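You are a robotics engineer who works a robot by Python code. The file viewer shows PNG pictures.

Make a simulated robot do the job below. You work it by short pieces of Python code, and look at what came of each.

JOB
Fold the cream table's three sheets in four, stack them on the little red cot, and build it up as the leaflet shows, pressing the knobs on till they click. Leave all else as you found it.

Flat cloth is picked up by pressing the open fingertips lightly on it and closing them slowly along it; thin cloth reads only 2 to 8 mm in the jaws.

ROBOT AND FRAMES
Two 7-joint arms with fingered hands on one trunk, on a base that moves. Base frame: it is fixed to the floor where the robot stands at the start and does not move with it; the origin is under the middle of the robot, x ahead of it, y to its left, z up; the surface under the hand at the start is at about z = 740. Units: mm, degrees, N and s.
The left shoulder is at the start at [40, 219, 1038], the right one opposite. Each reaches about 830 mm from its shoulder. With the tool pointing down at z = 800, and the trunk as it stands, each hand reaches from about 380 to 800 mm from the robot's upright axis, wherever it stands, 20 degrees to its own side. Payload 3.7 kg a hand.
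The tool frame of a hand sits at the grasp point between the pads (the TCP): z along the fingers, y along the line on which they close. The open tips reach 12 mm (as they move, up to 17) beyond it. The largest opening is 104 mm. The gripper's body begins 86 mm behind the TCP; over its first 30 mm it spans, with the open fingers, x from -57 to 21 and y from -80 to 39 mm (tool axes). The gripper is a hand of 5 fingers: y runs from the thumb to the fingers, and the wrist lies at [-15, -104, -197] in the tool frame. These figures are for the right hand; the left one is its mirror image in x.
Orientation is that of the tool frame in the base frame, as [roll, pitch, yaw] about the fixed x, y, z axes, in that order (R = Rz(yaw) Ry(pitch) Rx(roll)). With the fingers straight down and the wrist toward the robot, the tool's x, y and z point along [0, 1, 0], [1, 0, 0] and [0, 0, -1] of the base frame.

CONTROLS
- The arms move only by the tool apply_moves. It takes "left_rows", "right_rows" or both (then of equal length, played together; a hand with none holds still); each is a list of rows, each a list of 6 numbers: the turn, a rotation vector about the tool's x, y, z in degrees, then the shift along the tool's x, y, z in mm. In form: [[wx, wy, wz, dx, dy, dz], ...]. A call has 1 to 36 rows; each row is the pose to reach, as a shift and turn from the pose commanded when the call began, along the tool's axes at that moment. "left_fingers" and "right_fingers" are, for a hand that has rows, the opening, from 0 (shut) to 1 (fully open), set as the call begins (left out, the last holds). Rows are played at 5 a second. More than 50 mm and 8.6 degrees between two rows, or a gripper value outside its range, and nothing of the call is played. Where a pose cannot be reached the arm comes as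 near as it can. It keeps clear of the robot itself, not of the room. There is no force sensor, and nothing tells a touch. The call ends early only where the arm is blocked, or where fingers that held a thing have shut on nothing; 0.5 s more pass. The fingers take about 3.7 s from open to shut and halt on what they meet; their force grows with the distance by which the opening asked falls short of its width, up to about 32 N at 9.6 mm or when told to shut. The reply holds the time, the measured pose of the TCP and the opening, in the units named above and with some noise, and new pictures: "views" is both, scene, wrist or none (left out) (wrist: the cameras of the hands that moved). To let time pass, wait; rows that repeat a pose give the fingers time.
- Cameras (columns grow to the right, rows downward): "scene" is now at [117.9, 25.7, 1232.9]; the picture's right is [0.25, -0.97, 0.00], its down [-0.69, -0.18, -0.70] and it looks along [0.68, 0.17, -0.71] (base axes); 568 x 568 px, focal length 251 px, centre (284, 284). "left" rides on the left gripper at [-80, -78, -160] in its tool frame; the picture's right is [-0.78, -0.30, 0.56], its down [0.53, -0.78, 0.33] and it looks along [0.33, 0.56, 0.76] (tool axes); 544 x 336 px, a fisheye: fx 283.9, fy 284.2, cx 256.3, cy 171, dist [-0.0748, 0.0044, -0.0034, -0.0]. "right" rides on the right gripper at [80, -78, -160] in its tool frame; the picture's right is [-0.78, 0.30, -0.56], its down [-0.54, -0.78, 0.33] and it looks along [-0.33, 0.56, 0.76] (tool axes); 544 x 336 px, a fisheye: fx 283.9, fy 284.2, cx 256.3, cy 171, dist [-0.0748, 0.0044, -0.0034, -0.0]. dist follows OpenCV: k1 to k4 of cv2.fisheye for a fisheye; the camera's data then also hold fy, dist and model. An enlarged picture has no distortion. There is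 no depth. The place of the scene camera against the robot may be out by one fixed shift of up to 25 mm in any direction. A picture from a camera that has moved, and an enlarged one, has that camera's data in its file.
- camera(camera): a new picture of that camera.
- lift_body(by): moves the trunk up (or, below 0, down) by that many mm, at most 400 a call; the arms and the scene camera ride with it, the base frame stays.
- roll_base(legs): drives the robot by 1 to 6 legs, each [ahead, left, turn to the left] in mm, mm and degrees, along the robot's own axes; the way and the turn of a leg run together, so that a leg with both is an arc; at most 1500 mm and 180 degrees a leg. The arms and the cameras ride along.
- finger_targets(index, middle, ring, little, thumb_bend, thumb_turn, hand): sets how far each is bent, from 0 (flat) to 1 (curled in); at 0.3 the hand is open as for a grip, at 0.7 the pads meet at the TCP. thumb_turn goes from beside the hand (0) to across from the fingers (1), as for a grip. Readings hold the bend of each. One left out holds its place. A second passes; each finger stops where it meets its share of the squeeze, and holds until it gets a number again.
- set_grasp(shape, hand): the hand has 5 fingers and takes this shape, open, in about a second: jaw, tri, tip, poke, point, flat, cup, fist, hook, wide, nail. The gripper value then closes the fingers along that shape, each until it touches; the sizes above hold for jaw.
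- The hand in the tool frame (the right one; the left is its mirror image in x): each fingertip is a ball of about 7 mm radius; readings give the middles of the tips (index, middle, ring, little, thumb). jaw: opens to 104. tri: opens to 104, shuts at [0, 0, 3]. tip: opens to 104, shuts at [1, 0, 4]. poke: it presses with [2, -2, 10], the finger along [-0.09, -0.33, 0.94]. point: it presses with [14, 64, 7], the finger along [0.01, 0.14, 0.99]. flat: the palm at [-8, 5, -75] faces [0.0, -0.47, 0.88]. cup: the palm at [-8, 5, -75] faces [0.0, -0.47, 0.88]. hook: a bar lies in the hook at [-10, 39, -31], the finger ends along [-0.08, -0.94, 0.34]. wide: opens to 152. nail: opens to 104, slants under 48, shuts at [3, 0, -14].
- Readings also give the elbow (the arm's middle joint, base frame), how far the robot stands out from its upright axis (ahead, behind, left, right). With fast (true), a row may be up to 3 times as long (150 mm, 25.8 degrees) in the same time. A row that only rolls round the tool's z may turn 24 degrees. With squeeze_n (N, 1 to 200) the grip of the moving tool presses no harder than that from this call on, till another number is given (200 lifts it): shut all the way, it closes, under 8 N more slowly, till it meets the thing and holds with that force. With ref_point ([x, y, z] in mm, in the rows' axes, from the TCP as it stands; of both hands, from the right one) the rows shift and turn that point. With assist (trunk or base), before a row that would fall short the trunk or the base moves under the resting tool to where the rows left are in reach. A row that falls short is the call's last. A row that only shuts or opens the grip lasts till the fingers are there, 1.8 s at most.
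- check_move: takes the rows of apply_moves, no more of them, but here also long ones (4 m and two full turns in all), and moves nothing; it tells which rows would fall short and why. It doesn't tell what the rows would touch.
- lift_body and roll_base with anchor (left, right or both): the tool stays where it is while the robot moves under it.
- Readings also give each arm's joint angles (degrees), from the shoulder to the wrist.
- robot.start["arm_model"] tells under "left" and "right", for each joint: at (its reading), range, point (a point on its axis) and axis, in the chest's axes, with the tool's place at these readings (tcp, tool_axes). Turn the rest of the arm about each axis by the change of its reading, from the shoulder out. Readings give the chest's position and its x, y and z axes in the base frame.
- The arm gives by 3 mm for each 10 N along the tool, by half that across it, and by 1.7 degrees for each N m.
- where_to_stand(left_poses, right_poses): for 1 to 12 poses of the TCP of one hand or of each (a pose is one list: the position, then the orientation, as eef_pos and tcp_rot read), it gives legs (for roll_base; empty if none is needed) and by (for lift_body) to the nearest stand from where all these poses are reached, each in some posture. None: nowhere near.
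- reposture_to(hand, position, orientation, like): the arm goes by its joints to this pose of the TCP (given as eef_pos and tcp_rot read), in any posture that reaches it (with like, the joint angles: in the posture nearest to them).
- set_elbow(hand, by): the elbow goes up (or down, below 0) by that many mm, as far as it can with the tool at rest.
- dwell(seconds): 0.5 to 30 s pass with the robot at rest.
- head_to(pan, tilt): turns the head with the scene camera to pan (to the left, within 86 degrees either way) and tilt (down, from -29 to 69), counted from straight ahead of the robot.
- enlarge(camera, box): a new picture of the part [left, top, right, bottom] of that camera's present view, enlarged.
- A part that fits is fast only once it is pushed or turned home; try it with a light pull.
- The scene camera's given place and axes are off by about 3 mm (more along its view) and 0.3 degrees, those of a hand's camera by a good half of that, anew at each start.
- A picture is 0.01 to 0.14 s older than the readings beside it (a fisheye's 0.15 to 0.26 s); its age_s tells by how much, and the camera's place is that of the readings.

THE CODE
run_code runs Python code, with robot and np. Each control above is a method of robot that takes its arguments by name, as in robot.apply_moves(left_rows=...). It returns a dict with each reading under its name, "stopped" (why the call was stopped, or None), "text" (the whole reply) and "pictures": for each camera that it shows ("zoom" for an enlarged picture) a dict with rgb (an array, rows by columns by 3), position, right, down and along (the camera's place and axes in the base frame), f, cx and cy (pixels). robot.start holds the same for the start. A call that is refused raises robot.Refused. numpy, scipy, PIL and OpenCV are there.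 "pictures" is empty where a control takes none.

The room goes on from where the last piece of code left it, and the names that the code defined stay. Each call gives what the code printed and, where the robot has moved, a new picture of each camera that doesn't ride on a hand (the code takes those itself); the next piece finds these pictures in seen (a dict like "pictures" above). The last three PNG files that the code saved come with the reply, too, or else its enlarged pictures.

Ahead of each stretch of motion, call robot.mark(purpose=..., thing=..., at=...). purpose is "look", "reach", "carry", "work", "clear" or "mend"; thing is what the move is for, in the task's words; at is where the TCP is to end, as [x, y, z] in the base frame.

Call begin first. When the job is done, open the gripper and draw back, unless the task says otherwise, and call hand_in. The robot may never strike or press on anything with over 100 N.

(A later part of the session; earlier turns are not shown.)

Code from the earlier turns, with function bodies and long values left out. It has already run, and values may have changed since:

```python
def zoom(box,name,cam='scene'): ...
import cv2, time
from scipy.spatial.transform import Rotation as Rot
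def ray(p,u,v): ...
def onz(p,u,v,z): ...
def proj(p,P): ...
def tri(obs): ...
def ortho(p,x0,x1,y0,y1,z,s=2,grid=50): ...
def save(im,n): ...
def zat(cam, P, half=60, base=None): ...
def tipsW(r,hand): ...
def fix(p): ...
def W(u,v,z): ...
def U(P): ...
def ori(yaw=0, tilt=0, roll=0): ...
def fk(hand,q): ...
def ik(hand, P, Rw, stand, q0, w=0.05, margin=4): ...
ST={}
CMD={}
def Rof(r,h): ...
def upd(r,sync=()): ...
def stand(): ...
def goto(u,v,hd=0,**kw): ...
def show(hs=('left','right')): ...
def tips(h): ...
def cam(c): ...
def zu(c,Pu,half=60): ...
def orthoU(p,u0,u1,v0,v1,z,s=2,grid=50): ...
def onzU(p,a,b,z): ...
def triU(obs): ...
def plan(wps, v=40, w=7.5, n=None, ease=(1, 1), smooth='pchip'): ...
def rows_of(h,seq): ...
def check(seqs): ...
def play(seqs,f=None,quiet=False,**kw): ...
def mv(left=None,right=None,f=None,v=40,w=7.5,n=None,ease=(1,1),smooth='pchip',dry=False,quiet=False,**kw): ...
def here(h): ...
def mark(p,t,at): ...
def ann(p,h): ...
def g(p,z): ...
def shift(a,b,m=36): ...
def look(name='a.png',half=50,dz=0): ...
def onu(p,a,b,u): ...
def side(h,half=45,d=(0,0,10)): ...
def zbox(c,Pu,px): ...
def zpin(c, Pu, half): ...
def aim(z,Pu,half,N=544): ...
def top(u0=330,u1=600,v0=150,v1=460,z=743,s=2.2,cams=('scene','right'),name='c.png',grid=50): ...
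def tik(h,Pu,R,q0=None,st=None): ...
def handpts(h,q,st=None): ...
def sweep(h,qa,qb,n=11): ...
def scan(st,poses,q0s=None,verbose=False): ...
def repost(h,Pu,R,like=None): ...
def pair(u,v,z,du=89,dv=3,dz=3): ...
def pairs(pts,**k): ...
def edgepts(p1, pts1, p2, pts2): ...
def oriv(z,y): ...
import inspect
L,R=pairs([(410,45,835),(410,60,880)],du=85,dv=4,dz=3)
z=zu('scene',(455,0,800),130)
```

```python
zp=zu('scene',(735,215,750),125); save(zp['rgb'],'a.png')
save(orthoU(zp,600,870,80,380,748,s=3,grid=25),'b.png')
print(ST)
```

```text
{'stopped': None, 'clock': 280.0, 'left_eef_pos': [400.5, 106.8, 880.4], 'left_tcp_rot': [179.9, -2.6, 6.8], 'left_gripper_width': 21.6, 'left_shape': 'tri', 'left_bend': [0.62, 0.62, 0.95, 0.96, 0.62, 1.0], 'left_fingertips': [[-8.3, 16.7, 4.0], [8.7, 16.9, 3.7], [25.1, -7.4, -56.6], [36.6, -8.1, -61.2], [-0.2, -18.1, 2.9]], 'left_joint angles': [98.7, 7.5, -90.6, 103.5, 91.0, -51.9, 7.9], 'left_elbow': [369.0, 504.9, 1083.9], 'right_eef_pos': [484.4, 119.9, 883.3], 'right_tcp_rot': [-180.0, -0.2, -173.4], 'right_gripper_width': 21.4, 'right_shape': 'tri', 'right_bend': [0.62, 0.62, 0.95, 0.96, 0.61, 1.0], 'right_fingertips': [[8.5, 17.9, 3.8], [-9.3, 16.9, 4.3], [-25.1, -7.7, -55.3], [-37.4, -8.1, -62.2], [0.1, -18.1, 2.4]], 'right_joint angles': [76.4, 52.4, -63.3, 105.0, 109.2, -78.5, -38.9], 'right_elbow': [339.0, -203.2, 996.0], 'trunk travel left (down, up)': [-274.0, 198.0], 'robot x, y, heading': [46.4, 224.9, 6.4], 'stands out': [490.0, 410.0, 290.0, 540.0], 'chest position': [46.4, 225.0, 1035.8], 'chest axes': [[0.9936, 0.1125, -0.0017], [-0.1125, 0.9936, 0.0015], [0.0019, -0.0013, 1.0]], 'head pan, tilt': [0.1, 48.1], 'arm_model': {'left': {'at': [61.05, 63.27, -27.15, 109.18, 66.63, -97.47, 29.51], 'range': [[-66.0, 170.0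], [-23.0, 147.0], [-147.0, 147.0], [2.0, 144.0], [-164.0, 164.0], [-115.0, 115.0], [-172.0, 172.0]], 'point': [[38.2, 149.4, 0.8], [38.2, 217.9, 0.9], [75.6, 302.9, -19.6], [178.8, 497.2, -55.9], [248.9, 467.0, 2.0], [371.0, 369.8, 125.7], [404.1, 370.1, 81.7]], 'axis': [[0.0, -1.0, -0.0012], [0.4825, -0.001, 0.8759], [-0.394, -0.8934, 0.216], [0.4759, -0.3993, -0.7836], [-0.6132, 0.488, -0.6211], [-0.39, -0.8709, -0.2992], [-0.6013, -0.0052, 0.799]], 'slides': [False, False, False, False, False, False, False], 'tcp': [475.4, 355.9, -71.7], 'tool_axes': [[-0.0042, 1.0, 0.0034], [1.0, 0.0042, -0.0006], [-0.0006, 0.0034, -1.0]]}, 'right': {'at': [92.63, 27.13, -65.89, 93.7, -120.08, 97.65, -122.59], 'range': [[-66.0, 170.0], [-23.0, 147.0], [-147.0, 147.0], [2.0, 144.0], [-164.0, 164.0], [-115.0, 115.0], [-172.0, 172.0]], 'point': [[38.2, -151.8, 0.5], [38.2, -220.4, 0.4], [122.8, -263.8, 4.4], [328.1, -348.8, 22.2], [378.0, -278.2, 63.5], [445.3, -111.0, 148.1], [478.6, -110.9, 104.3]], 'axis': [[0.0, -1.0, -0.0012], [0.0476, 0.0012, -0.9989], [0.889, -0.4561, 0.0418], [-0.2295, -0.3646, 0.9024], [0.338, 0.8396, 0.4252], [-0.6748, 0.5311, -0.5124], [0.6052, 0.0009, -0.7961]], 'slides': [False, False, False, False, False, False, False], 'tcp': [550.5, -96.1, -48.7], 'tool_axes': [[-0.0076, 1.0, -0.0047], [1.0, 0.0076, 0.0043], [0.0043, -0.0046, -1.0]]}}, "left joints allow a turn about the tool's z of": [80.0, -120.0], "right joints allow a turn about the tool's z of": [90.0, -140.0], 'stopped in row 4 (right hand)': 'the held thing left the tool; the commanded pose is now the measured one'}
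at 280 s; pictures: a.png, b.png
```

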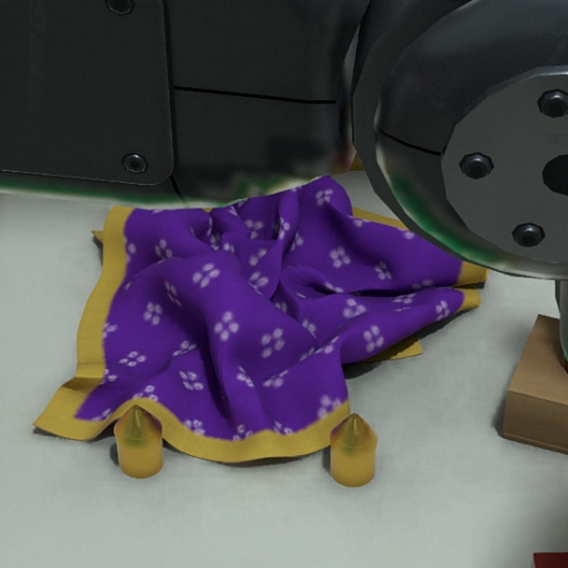

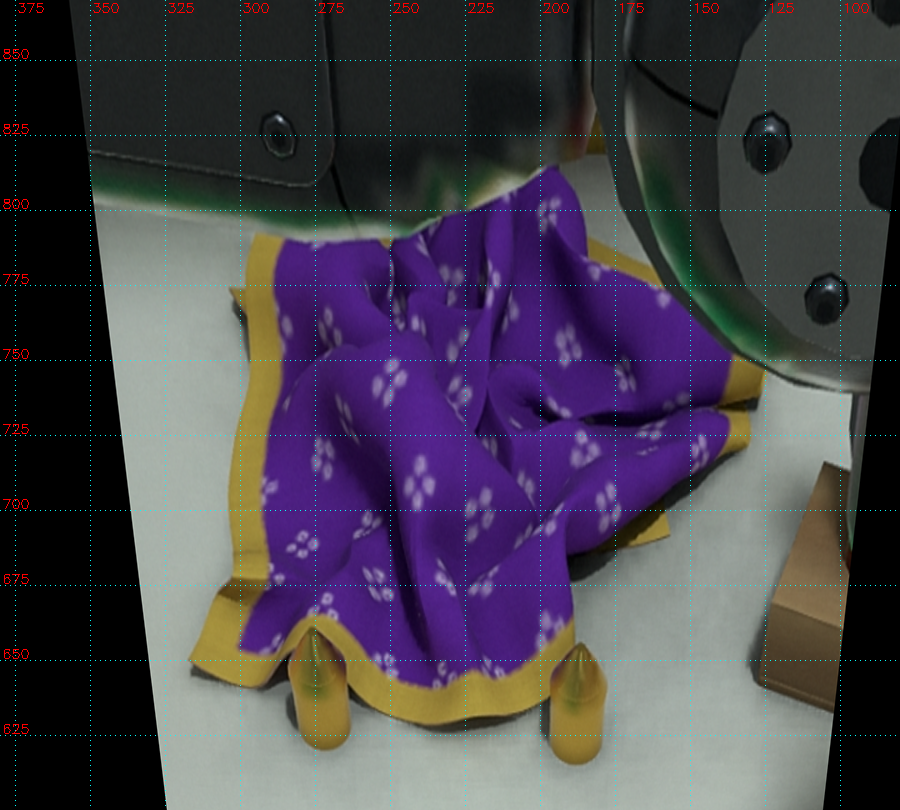

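```python
SPH=np.array([[0,0,0,14],[-3,20,-15,16],[0,-20,-15,14],[-3,35,-40,20],[0,-40,-45,18],[-30,35,-62,24],[0,35,-70,22],[0,-55,-75,22],[-35,15,-95,26],[0,15,-95,24],[-35,-20,-115,26],[0,-20,-115,24],[0,-58,-105,24],[-17,-50,-140,40],[-15,-80,-172,42],[-15,-104,-197,48],[76,-85,-170,28],[40,-100,-190,18]],float)
def sph(h,Pw,R):
    P=SPH[:,:3].copy()
    if h=='left': P[:,0]*=-1
    return R.apply(P)+Pw
def clear(left=None,right=None,**k):
    wps={h:x for h,x in (('left',left),('right',right)) if x is not None}
    s=plan(wps,**k); N=len(next(iter(s.values()))); out=[]
    for i in range(N):
        a=sph('left',*(s['left'][i] if 'left' in s else CMD['left'])); b=sph('right',*(s['right'][i] if 'right' in s else CMD['right']))
        D=np.linalg.norm(a[:,None]-b[None],axis=2)-SPH[:,3][:,None]-SPH[:,3][None]
        out.append(round(D.min()))
    print('hand-hand',out); return s
def obst(s,posts):
    # clearance to upright rods (u,v,ztop,r) and the shelf
    for h in s:
        o=[];sh=[]
        for Pw,R in s[h]:
            A=np.array([U(p) for p in sph(h,Pw,R)]); m=999
            for (u,v,zt,r) in posts:
                d=np.sqrt((A[:,0]-u)**2+(A[:,1]-v)**2+np.maximum(A[:,2]-zt,0)**2)-SPH[:,3]-r; m=min(m,d.min())
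            o.append(round(m)); d=np.sqrt(np.maximum(659-A[:,0],0)**2+np.maximum(1085-A[:,2],0)**2)-SPH[:,3]; sh.append(round(d.min()))
        print(h,'posts',o,'shelf',min(sh))
POSTS=[(659.5,95.4,895,9),(646,47.5,895,9),(624,2,895,9),(612,-47,895,9)]
L=[((420,160,890),ori(-88,0,2)),((480,285,885),ori(-70)),((625,335,835),ori(-45))]
R=[((495,66,892),ori(88)),((515,88,905),ori(62)),((560,170,900),ori(25))]
s=clear(L,R); obst(s,POSTS); mv(L,R,dry=True);
```

```text
hand-hand [8, 1, 5, 15, 40, 67, 89, 100, 106, 110, 109, 106, 103, 102]
left posts [162, 167, 179, 187, 185, 186, 189, 191, 194, 194, 191, 188, 185, 184] shelf 62
right posts [108, 109, 110, 110, 107, 102, 96, 89, 83, 77, 74, 73, 73, 74] shelf 88
14 rows
every row is in reach
left fingertips at the last pose, as now bent (base frame): [[591.0, 388.0, 831.0], [602.0, 401.0, 831.0], [593.0, 429.0, 891.0], [599.0, 438.0, 897.0], [569.0, 416.0, 832.0]]
right fingertips at the last pose, as now bent (base frame): [[547.0, 250.0, 896.0], [556.0, 234.0, 896.0], [544.0, 208.0, 955.0], [550.0, 197.0, 962.0], [522.0, 224.0, 897.0]]
at 280 s; pictures: scene
```

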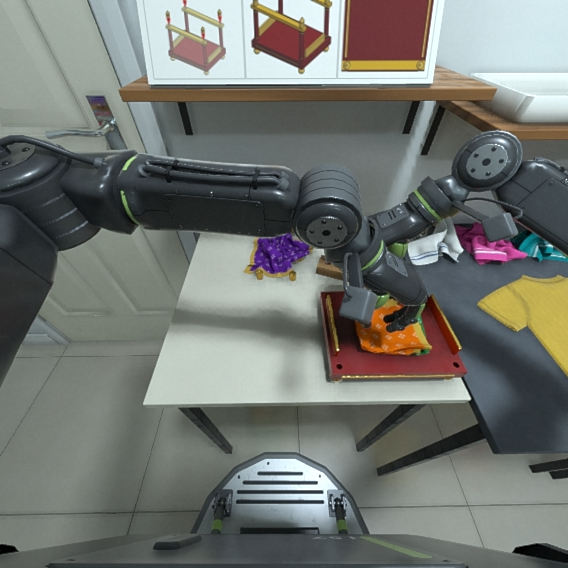

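```python
L=[((404,150,888),ori(-89,0,2)),((470,285,885),ori(-72)),((628,335,820),ori(-45))]
R=[((500,64,892),ori(88)),((518,88,905),ori(62)),((560,170,900),ori(25))]
s=clear(L,R)
mark('reach','purple sheet: near-left corner',(628,335,820))
mv(L,R,f=30)
a=zu('left',(665,300,750),60); b=zu('right',(665,300,750),60)
save(np.hstack([a['rgb'],b['rgb']]),'a.png')
c=zu('right',(735,215,750),130); d=zu('left',(735,215,750),130); save(np.hstack([d['rgb'],c['rgb']]),'b.png')
```

```text
hand-hand [12, 12, 24, 33, 51, 73, 93, 103, 108, 110, 109, 108, 108, 108]
left tcp [628.8 334.7 819.3] err [ 0.8 -0.3 -0.7] 0.4 w 31.1 q [ 91.  42. -95.  92.  86. -48.   8.] elb [ 362.  634. 1041.]
right tcp [560.6 169.7 899.5] err [ 0.6 -0.3 -0.5] 0.1 w 30.8 q [ 87.  34. -75. 110.  64. -80.  51.] elb [ 384. -160. 1029.]
t 283.9 stopped None chest [  72.7  219.9 1036.6]
at 284 s; pictures: scene, a.png, b.png
```

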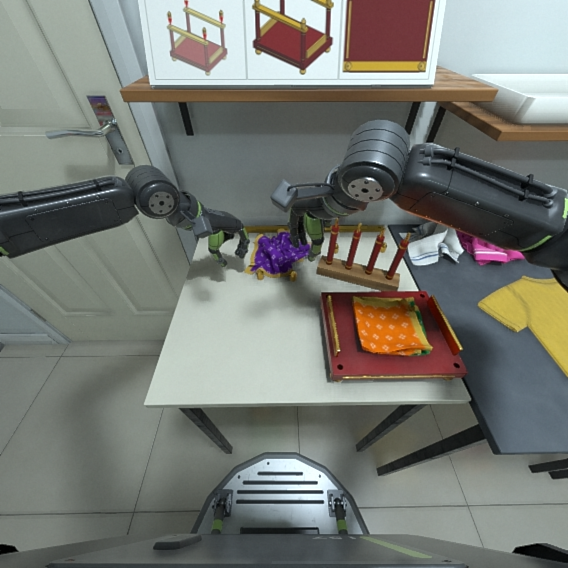

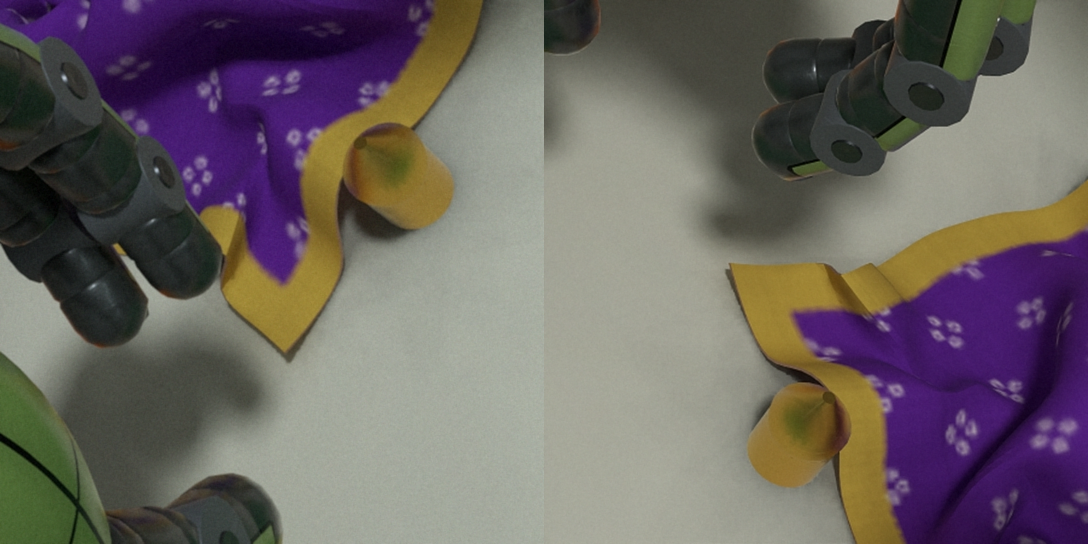

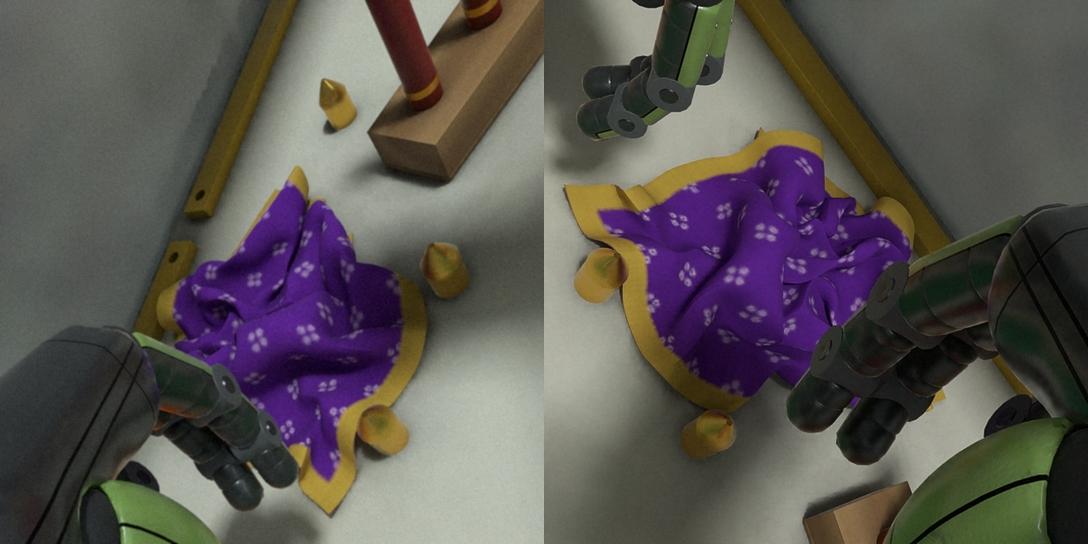

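```python
print('tip',triU([(a,290,354),(b,185,264)]))
print('inner corner',triU([(a,286,285),(b,793-544,311)]))
print('knob',triU([(a,359,143),(b,285,397)]))
print('ridge',triU([(a,222,287),(b,284,263)]))
print('knob2',triU([(d,436,250),(c,720-544,423)]))
save(np.hstack([orthoU(a,610,720,250,350,744,s=6,grid=10),orthoU(b,610,720,250,350,744,s=6,grid=10)]),'a.png')
zc=zu('scene',(455,10,800),120)
save(zc['rgb'],'b.png'); save(orthoU(zc,340,580,-130,150,803,s=3,grid=25),'c.png')
```

```text
tip (array([647.3, 318.2, 749.2]), [2.3, 2.3])
inner corner (array([656.8, 302.9, 744.8]), [2.2, 2.2])
knob (array([634.2, 273.7, 772.5]), [2.6, 2.6])
ridge (array([669. , 308.3, 751.7]), [2.2, 2.2])
knob2 (array([627.8, 190.4, 770. ]), [2.4, 2.4])
at 284 s; pictures: a.png, b.png, c.png
```

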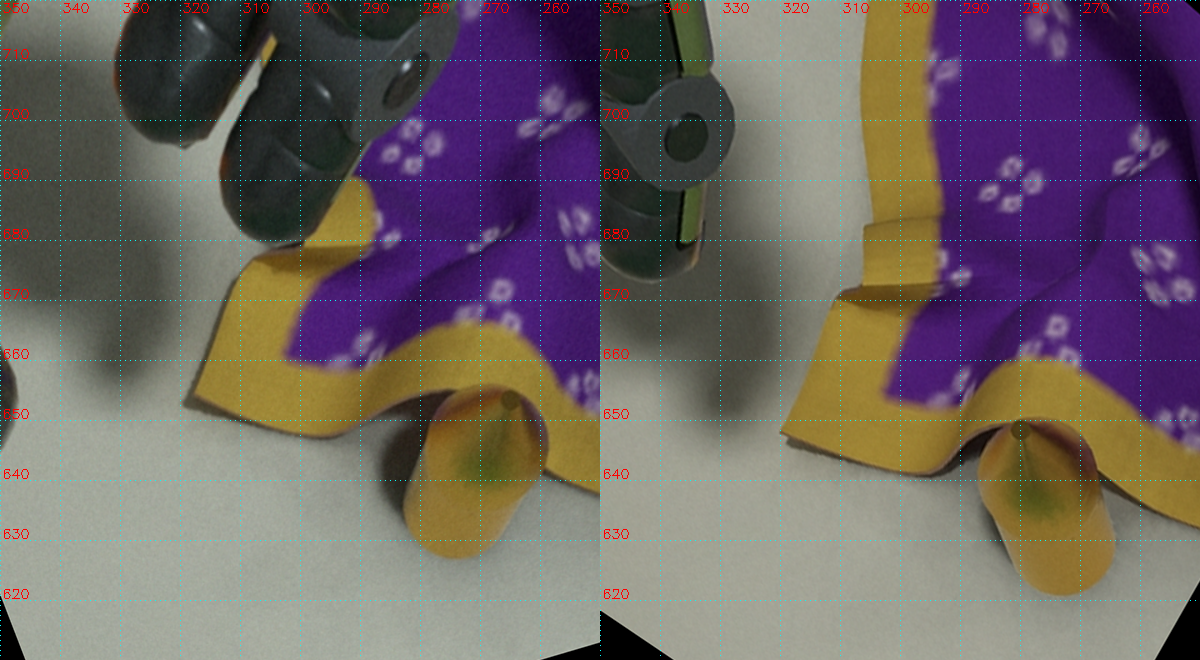

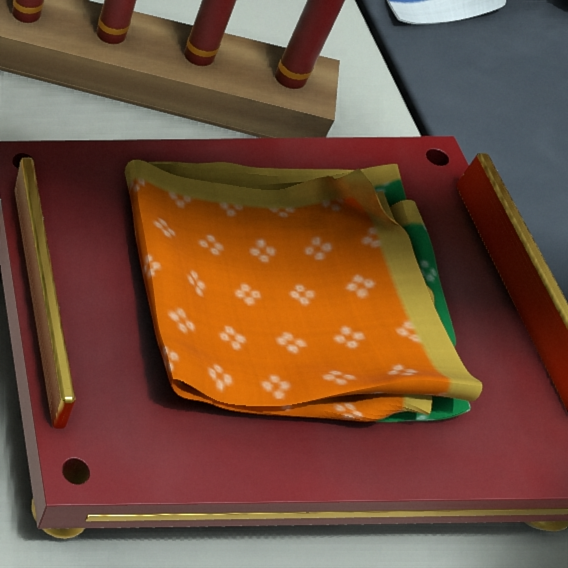

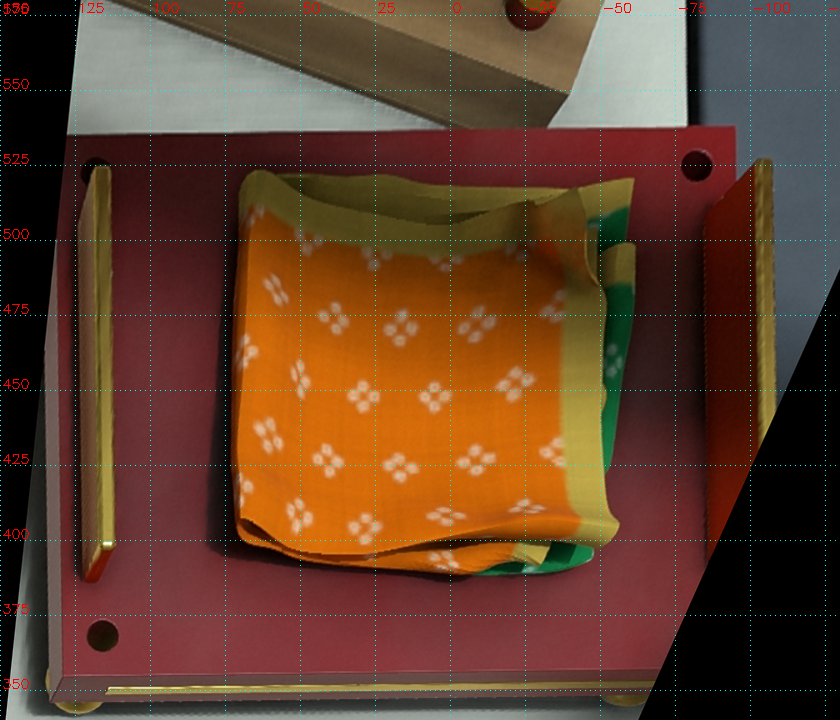

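```python
oP=ori(-16)
mark('reach','purple sheet: near-left corner',(678,299,749))
mv(left=[((672,304,785),ori(-22)),((678,299,765),oP),((678,299,749),oP)],f=36,v=20)
a=zu('left',(675,295,750),60); b=zu('right',(675,295,750),60)
save(np.hstack([a['rgb'],b['rgb']]),'a.png')
```

```text
left tcp [679.4 298.2 753.7] err [ 1.4 -0.8  4.7] 0.3 w 36.8 q [  87.   27. -101.   82.   59.  -50.   53.] elb [ 402.  566. 1017.]
t 285.7 stopped None chest [  71.8  219.5 1036.2]
at 286 s; pictures: scene, a.png
```

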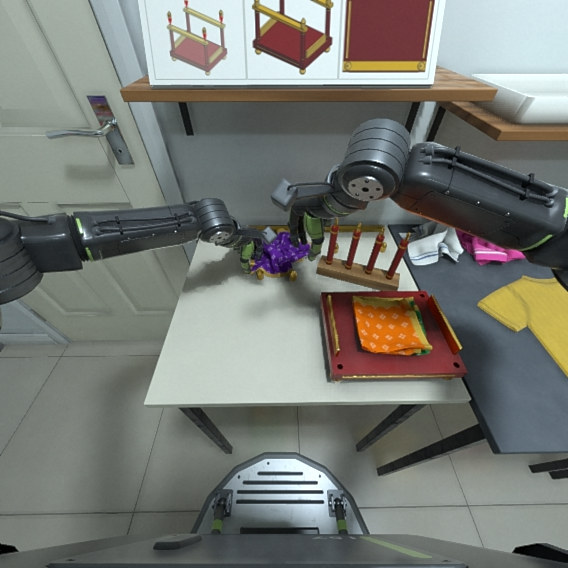

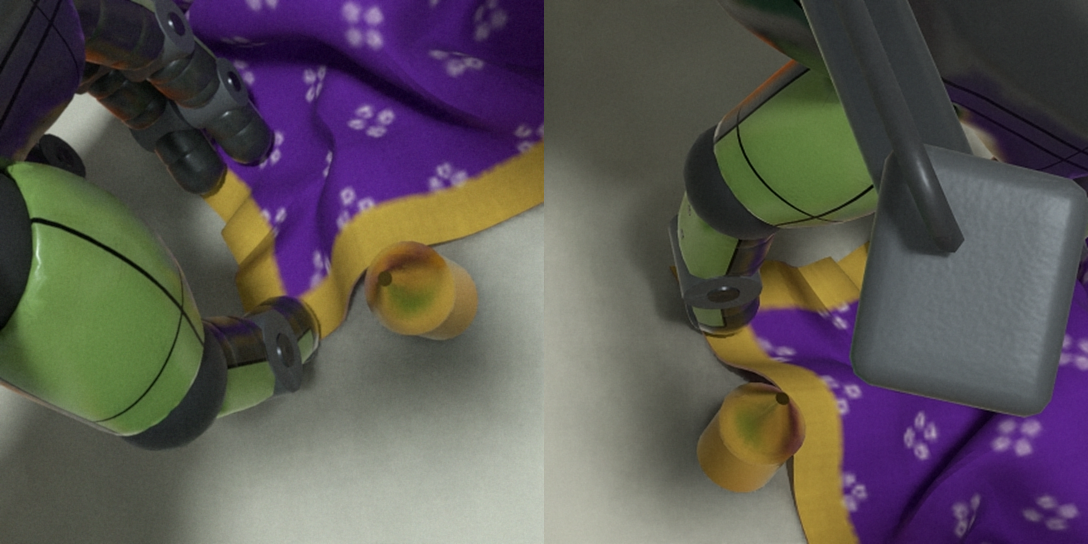

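```python
mark('reach','purple sheet: pinch the near-left corner',(693,295,749))
mv(left=[((693,294.7,749.5),oP)],f=0,n=8,ease=(0,0),squeeze_n=9)
a=zu('left',(690,295,750),50); b=zu('right',(680,295,750),60)
save(np.hstack([a['rgb'],b['rgb']]),'a.png')
```

```text
left tcp [694.  293.5 753.8] err [ 1.  -1.2  4.3] 0.2 w 6.2 q [  86.   25. -100.   77.   62.  -50.   49.] elb [ 407.  553. 1015.]
t 287.7 stopped None chest [  71.9  219.4 1036.2]
at 288 s; pictures: scene, a.png
```

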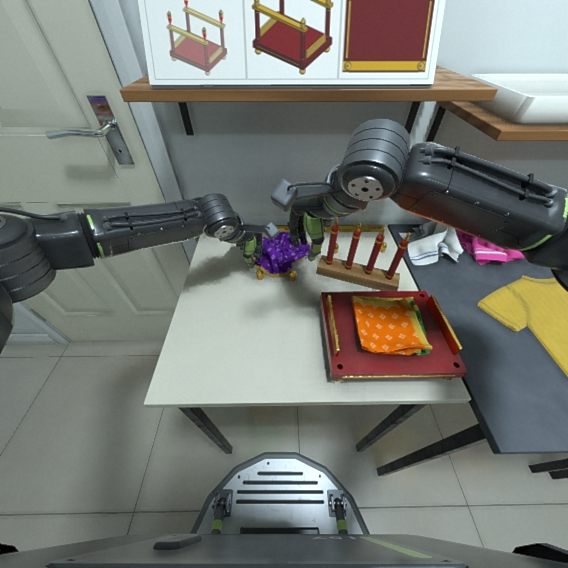

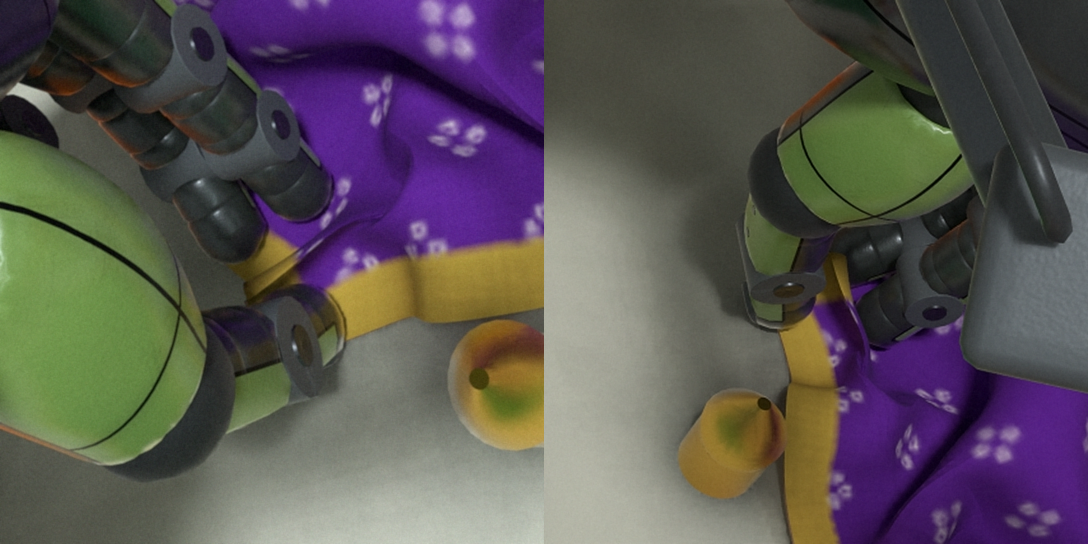

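```python
mv(left=[((693,294.7,749.5),oP)],f=0,n=3,squeeze_n=9)
a=zu('left',(690,295,752),35); b=zu('right',(690,295,752),35)
save(np.hstack([a['rgb'],b['rgb']]),'a.png')
```

```text
left tcp [694.2 293.2 753.4] err [ 1.2 -1.5  3.9] 0.3 w 0.0 q [  86.   25. -100.   77.   61.  -50.   50.] elb [ 407.  553. 1014.]
t 289.4 stopped None chest [  72.1  219.4 1036.2]
at 289 s; pictures: scene, a.png
```

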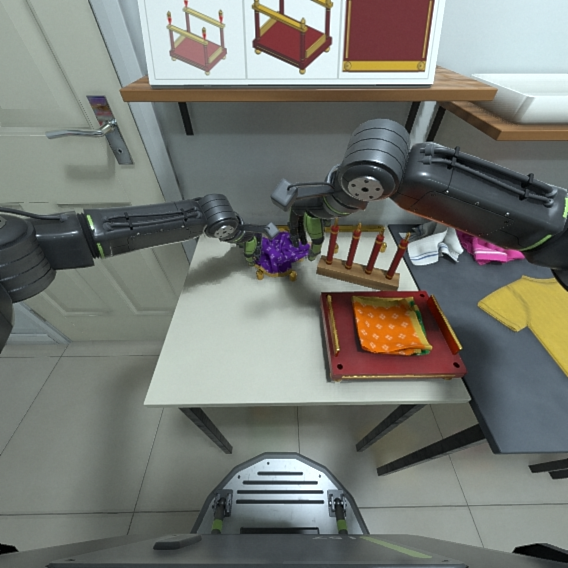

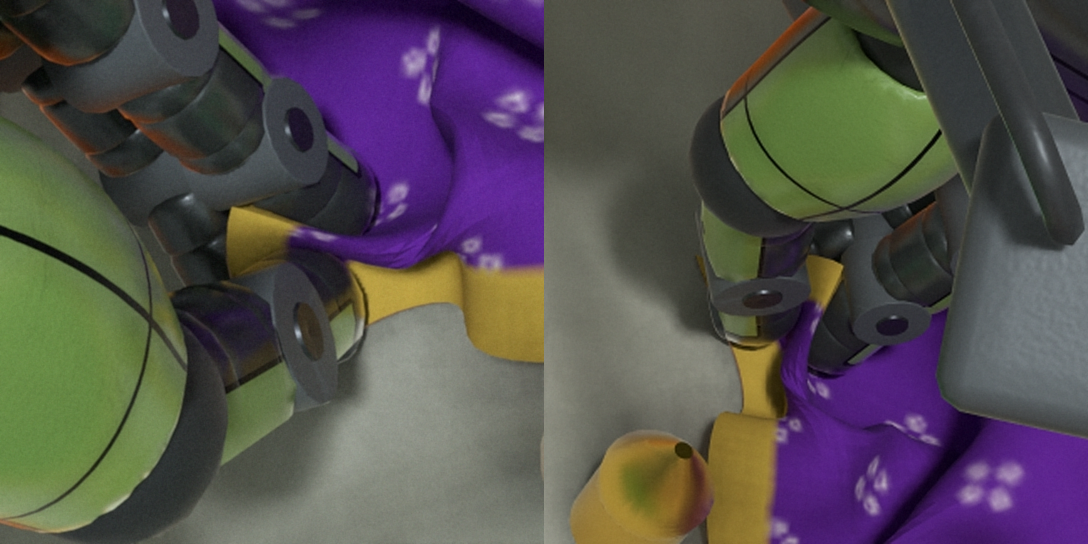

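```python
mark('work','purple sheet: draw out the near edge',(706,420,835))
L=[((697,298,785),oP),((706,335,825),ori(-14)),((706,420,835),ori(-10))]
s=clear(L); obst(s,POSTS)
mv(left=L,v=18)
c=zu('right',(715,260,760),150); d=zu('left',(715,260,760),150); save(np.hstack([d['rgb'],c['rgb']]),'a.png')
z=zu('scene',(715,290,770),160); save(z['rgb'],'b.png')
```

```text
hand-hand [16, 15, 37, 72, 103, 122, 129]
left posts [131, 141, 168, 201, 230, 247, 254] shelf 26
left tcp [706.6 420.1 835.1] err [0.6 0.1 0.1] 0.2 w 0.0 q [ 95.  40. -98.  80.  73. -55.  37.] elb [ 367.  625. 1054.]
t 292.5 stopped None chest [  72.6  219.9 1032.9]
at 293 s; pictures: scene, a.png, b.png
```

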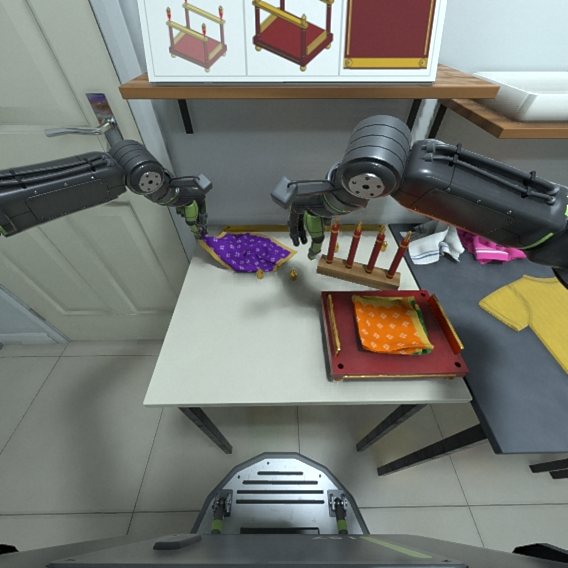

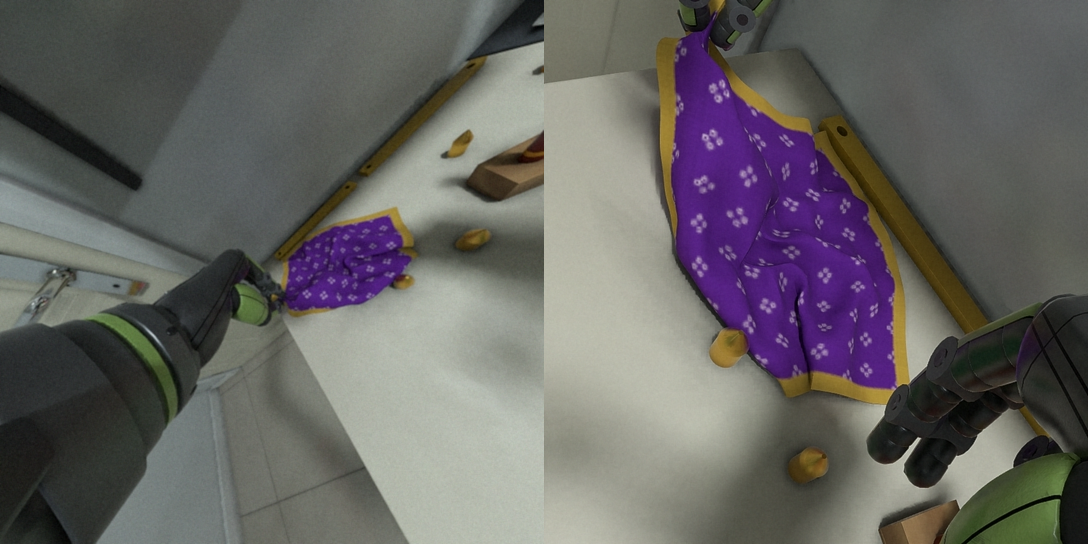

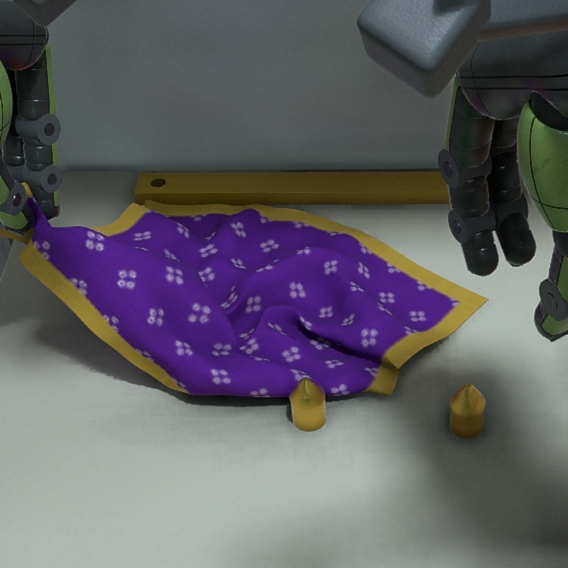

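```python
L=[((700,458,880),ori(-10,10)),((650,478,960),ori(-10,25)),((590,462,1035),ori(-10,40)),((540,420,1075),ori(-10,45))]
s=clear(L,v=28); obst(s,POSTS); r=mv(left=L,v=28,dry=True)
q=None
for P,R_ in L: q=tik('left',P,R_,q)
print(onzU(z,309,419,742), onzU(z,466,425,742))
```

```text
hand-hand [136, 151, 172, 180, 176, 174, 174, 172, 170, 168, 167, 163, 158, 156, 155]
left posts [261, 279, 304, 324, 343, 359, 365, 370, 372, 374, 376, 374, 371, 368, 367] shelf 13
15 rows
every row is in reach
left fingertips at the last pose, as now bent (base frame): [[489.0, 471.0, 1071.0], [490.0, 489.0, 1071.0], [441.0, 508.0, 1117.0], [437.0, 520.0, 1119.0], [482.0, 480.0, 1064.0]]
left [700 458 880] [ 97.  50. -97.  90.  66. -50.  40.] 0.0 0.0 elbow [ 329.  668. 1059.]
left [650 478 960] [100.  66. -91. 111.  54. -48.  51.] 0.0 0.0 elbow [ 260.  718. 1061.]
left [ 590  462 1035] [103.  75. -85. 129.  40. -51.  64.] 0.0 0.0 elbow [ 211.  738. 1058.]
left [ 540  420 1075] [108.  73. -81. 140.  39. -63.  72.] 0.0 0.0 elbow [ 220.  734. 1072.]
[634.58910291 272.80206839 742.        ] [630.04829074 187.95271903 742.        ]
at 293 s; pictures: scene
```

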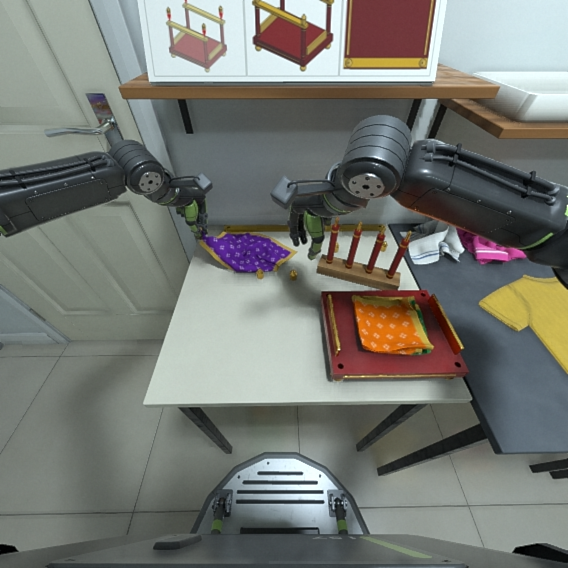

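```python
L=[((692,460,878),ori(-10,10)),((638,480,955),ori(-10,24)),((585,465,1035),ori(-10,35))]
s=clear(L,v=24); obst(s,POSTS)
mark('work','purple sheet: lift it so it unfurls',(585,465,1035))
mv(left=L,v=24)
z=zu('scene',(620,400,860),220); save(z['rgb'],'b.png')
c=zu('right',(620,400,840),200); save(np.hstack([c['rgb'],cv2.copyMakeBorder(cam('left')['rgb'],0,208,0,0,cv2.BORDER_CONSTANT)]),'a.png')
```

```text
hand-hand [135, 148, 166, 180, 176, 174, 174, 174, 174, 173, 173, 172, 172, 171]
left posts [260, 275, 297, 316, 334, 350, 361, 366, 370, 374, 376, 378, 379, 379] shelf 21
left tcp [ 585.3  465.5 1034.4] err [ 0.3  0.5 -0.6] 0.4 w 0.0 q [104.  74. -84. 127.  50. -54.  58.] elb [ 215.  738. 1066.]
t 296.2 stopped None chest [  71.7  220.6 1036.5]
at 297 s; pictures: scene, b.png, a.png
```

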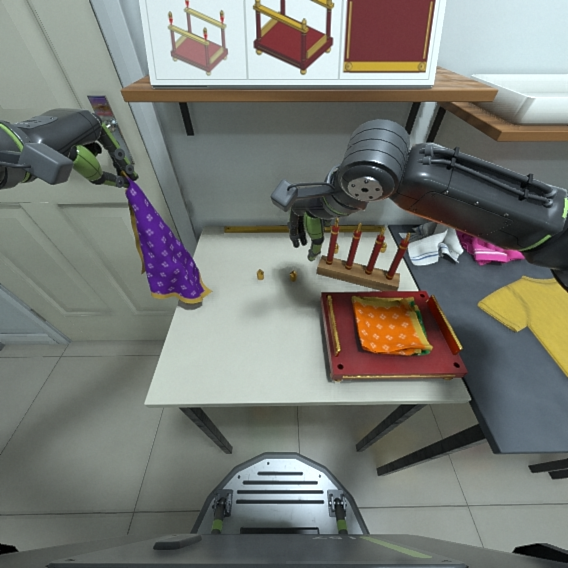

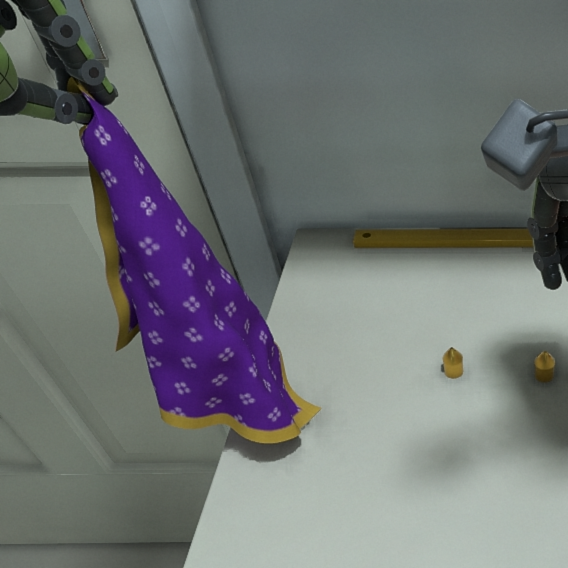

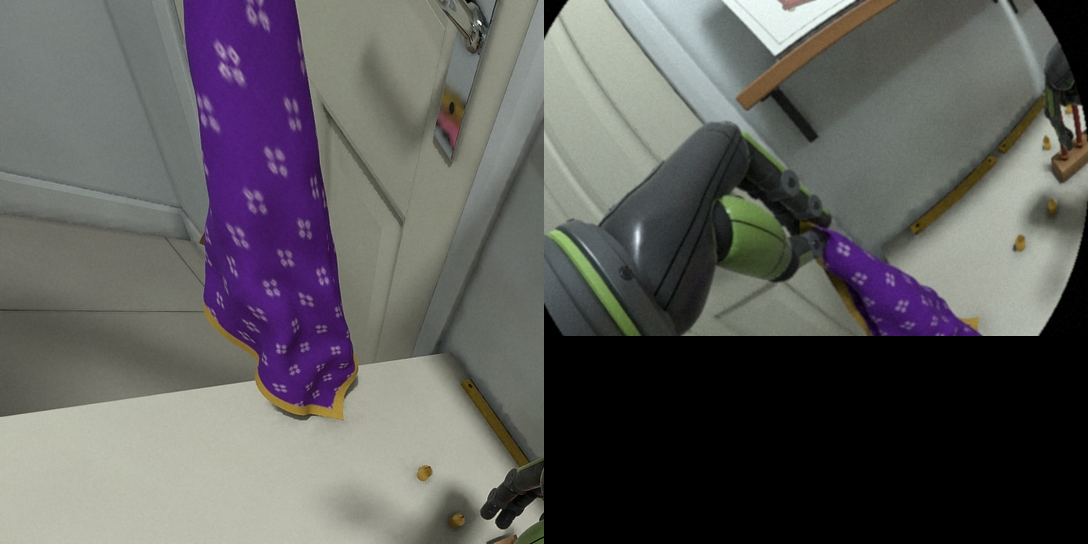

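```python
zz=zu('scene',(570,490,830),90); save(zz['rgb'],'b.png')
pl=cam('left')
print(onu(z,117,350,540),onu(z,117,350,570),onu(z,117,350,600))
for yaw in (30,45,60,75):
  for t in (15,35):
    print(yaw,t,end=' '); tik('left',(560,340,1075),ori(yaw,t))
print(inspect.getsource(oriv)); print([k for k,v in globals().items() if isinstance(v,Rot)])
for zz_,yy in (((1,0,-.6),(0,1,0)),((1,0,-1),(0,1,0)),((1,.5,-.6),(.5,-1,0)),((1,1,-.6),(1,-1,0)),((1,.4,-1),(-.4,1,0))):
    print(zz_,yy,end=' '); tik('right',(510,335,835),oriv(zz_,yy))
```

```text
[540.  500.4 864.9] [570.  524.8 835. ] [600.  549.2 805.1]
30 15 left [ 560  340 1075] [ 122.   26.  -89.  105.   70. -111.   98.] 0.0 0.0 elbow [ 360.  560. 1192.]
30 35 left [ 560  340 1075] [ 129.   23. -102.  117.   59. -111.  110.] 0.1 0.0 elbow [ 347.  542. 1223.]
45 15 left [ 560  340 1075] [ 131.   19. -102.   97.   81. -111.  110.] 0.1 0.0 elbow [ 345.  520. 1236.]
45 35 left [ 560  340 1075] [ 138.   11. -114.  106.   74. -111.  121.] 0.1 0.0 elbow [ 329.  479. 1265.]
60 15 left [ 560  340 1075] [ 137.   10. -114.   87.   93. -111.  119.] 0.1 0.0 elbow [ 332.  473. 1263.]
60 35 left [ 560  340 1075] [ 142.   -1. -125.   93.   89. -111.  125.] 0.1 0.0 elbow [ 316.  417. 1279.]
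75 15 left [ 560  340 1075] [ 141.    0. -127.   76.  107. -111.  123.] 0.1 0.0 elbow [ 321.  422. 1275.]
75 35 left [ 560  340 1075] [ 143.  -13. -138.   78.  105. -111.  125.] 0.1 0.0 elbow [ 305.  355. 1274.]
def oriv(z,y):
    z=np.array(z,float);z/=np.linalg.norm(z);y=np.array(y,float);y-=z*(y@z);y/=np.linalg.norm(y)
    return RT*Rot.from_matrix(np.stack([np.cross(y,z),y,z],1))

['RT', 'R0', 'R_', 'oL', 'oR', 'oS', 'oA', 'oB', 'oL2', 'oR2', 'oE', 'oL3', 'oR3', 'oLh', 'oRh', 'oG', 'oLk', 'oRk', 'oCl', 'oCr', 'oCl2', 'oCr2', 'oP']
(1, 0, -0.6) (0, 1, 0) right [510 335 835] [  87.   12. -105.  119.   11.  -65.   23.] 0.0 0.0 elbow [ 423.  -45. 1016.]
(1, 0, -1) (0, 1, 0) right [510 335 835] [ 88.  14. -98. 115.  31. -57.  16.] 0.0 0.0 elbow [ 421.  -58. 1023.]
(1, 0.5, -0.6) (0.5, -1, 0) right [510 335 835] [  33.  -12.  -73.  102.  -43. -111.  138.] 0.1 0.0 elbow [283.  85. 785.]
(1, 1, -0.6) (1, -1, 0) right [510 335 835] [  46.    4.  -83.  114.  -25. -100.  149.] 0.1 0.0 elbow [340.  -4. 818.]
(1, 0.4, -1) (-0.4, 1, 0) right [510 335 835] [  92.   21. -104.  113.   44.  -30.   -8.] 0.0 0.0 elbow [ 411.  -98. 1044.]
at 298 s; pictures: b.png
```

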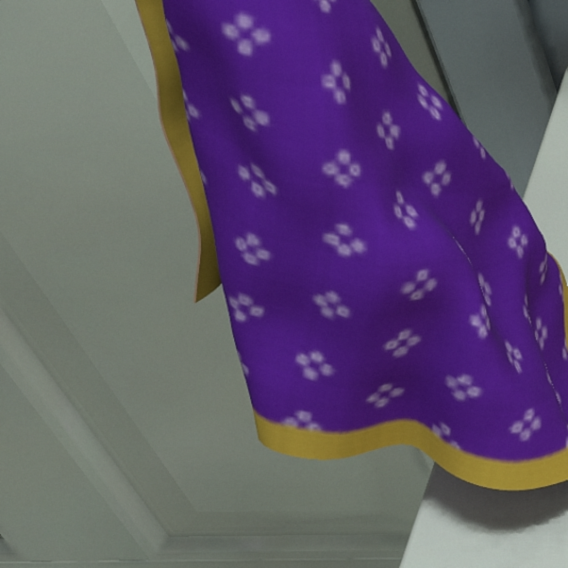

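```python
for P in ((570,330,1045),(580,280,1045),(560,380,1045)):
  for yaw,t,ro in ((25,35,0),(40,25,-20),(40,35,-30),(50,20,-35),(60,10,-45)):
    print(yaw,t,ro,end=' '); tik('left',P,ori(yaw,t,ro))
for az in (120,140,160,180):
  for v in (320,380):
    d=np.array([np.cos(np.radians(az)),np.sin(np.radians(az)),0]); y=np.array([d[1],-d[0],0])
    print(az,end=' '); tik('right',(530,v,840),oriv(-d+[0,0,-1.2],y))
```

```text
25 35 0 left [ 570  330 1045] [ 120.   24.  -99.  119.   50. -111.  108.] 0.1 0.0 elbow [ 369.  550. 1184.]
40 25 -20 left [ 570  330 1045] [ 121.   25.  -98.  116.   60. -111.  131.] 0.1 0.0 elbow [ 365.  553. 1190.]
40 35 -30 left [ 570  330 1045] [ 128.   20. -109.  121.   56. -111.  151.] 0.1 0.0 elbow [ 356.  529. 1218.]
50 20 -35 left [ 570  330 1045] [ 121.   26.  -98.  118.   60. -111.  150.] 0.1 0.0 elbow [ 363.  557. 1189.]
60 10 -45 left [ 570  330 1045] [ 118.   29.  -94.  120.   59. -111.  161.] 0.1 0.0 elbow [ 367.  572. 1170.]
25 35 0 left [ 580  280 1045] [ 120.   15.  -99.  111.   51. -111.  109.] 0.1 0.0 elbow [ 382.  500. 1191.]
40 25 -20 left [ 580  280 1045] [ 121.   15.  -98.  108.   61. -111.  133.] 0.1 0.0 elbow [ 379.  503. 1196.]
40 35 -30 left [ 580  280 1045] [ 127.   11. -108.  112.   58. -111.  151.] 0.1 0.0 elbow [ 367.  478. 1220.]
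50 20 -35 left [ 580  280 1045] [ 121.   16.  -99.  110.   62. -111.  152.] 0.1 0.0 elbow [ 378.  507. 1195.]
60 10 -45 left [ 580  280 1045] [ 118.   19.  -95.  112.   60. -111.  163.] 0.1 0.0 elbow [ 383.  521. 1179.]
25 35 0 left [ 560  380 1045] [ 118.   35.  -96.  126.   47. -111.  103.] 0.1 0.0 elbow [ 351.  602. 1166.]
40 25 -20 left [ 560  380 1045] [ 121.   35.  -96.  123.   57. -111.  127.] 0.1 0.0 elbow [ 346.  602. 1175.]
40 35 -30 left [ 560  380 1045] [ 128.   31. -109.  128.   52. -111.  148.] 0.1 0.0 elbow [ 339.  582. 1206.]
50 20 -35 left [ 560  380 1045] [ 121.   36.  -97.  125.   58. -111.  146.] 0.1 0.0 elbow [ 343.  607. 1173.]
60 10 -45 left [ 560  380 1045] [ 116.   39.  -92.  127.   56. -111.  156.] 0.1 0.0 elbow [ 345.  621. 1151.]
120 right [530 320 840] [  93.  -11.  -99.   90.   44. -100.   57.] 0.0 0.0 elbow [ 417.   80. 1048.]
120 right [530 380 840] [  83.  -19.  -90.   79.   32. -103.   46.] 8.5 1.2 elbow [ 401.  121. 1000.]
140 right [530 320 840] [ 92.  -2. -98. 103.  38. -88.  45.] 0.0 0.0 elbow [ 426.   28. 1045.]
140 right [530 380 840] [ 92. -12. -99.  90.  40. -86.  44.] 0.0 0.0 elbow [ 415.   87. 1047.]
160 right [530 320 840] [ 90.   8. -97. 110.  35. -72.  30.] 0.0 0.0 elbow [ 426.  -28. 1034.]
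160 right [530 380 840] [ 91.  -2. -97.  99.  37. -71.  30.] 0.0 0.0 elbow [ 425.   33. 1038.]
180 right [530 320 840] [ 88.  17. -95. 112.  42. -52.   8.] 0.0 0.0 elbow [ 417.  -77. 1026.]
180 right [530 380 840] [ 89.   6. -96. 103.  42. -53.  10.] 0.0 0.0 elbow [ 426.  -16. 1030.]
at 298 s; pictures: none, as the robot has not moved
```

```python
z=zu('scene',(585,490,900),170); c=zu('right',(585,490,860),130); d=zu('left',(585,490,900),110)
save(z['rgb'],'b.png'); save(np.hstack([c['rgb'],d['rgb']]),'a.png')
```

```text
at 298 s; pictures: b.png, a.png
```

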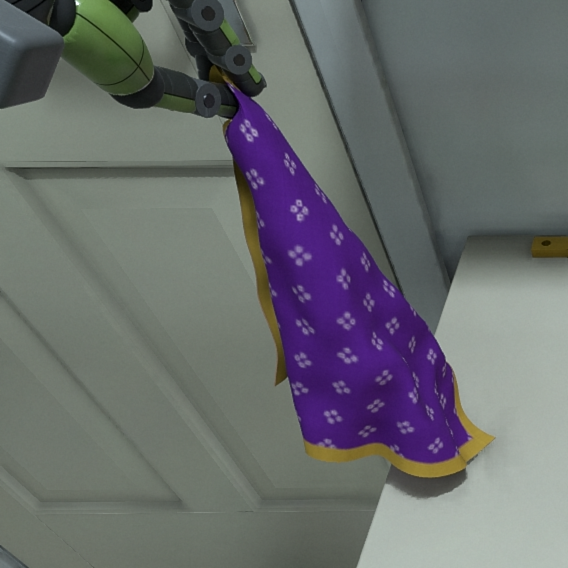

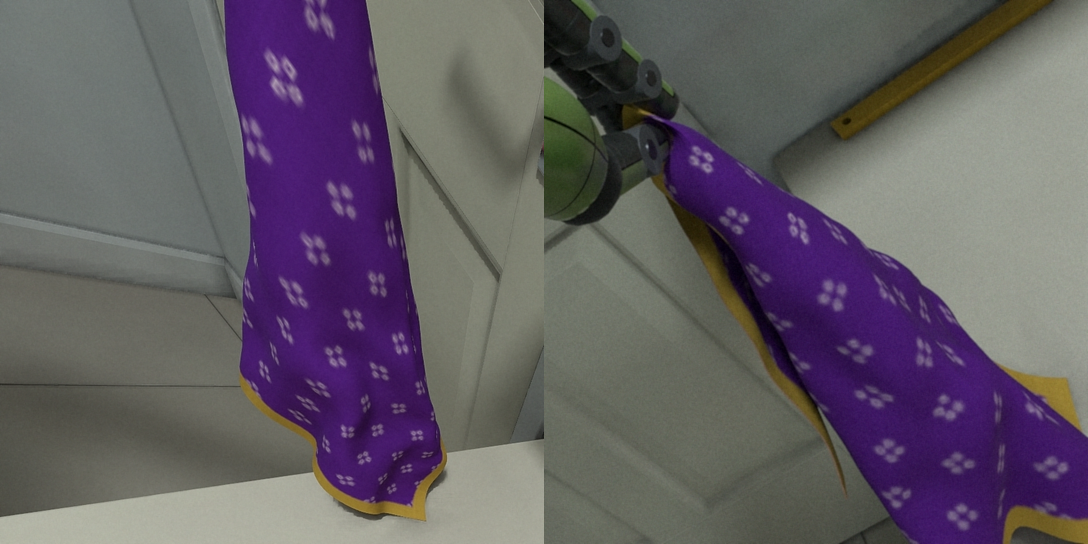

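```python
print('P2',triU([(z,275,386),(d,846-544,495)]))
print('P3',triU([(z,495,438),(c,426,520)]))
print('lobe',triU([(z,306,452),(c,241,382)]))
print('edge pts',triU([(z,259,298),(d,772-544,378)]),triU([(z,234,162),(d,668-544,198)]))
```

```text
P2 (array([538.5, 497.5, 854.2]), [0.6, 0.6])
P3 (array([581.8, 385.9, 750.4]), [0.0, 0.0])
lobe (array([509.1, 479.7, 818.9]), [2.7, 2.7])
edge pts (array([556.4, 490.4, 912. ]), [0.2, 0.2]) (array([586.8, 481.7, 988.1]), [3.0, 3.0])
at 298 s; pictures: none, as the robot has not moved
```

```python
oH=ori(8,35)
L=[((565,420,1068),ori(-4,35)),((548,335,1068),oH)]
s=clear(L,v=16); obst(s,POSTS); tik('left',(548,335,1068),oH)
mark('carry','purple sheet: bring its hanging corner to the right hand',(548,335,1068))
mv(left=L,v=16)
z=zu('scene',(540,340,900),190); c=zu('right',(540,340,860),130); d=zu('left',(540,350,900),110)
save(z['rgb'],'b.png'); save(np.hstack([c['rgb'],d['rgb']]),'a.png')
```

```text
hand-hand [169, 163, 154, 144, 130, 113, 98, 83, 71, 61, 56, 55]
left posts [378, 376, 372, 366, 357, 345, 333, 322, 311, 301, 295, 293] shelf 49
left [ 548  335 1068] [ 115.   38.  -86.  130.   46. -102.   92.] 0.0 0.0 elbow [ 350.  615. 1150.]
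left tcp [ 548.6  335.5 1067.5] err [ 0.6  0.5 -0.5] 0.2 w 0.0 q [ 115.   38.  -86.  130.   46. -102.   92.] elb [ 348.  616. 1151.]
t 301.5 stopped None chest [  72.  220. 1036.]
at 302 s; pictures: scene, b.png, a.png
```

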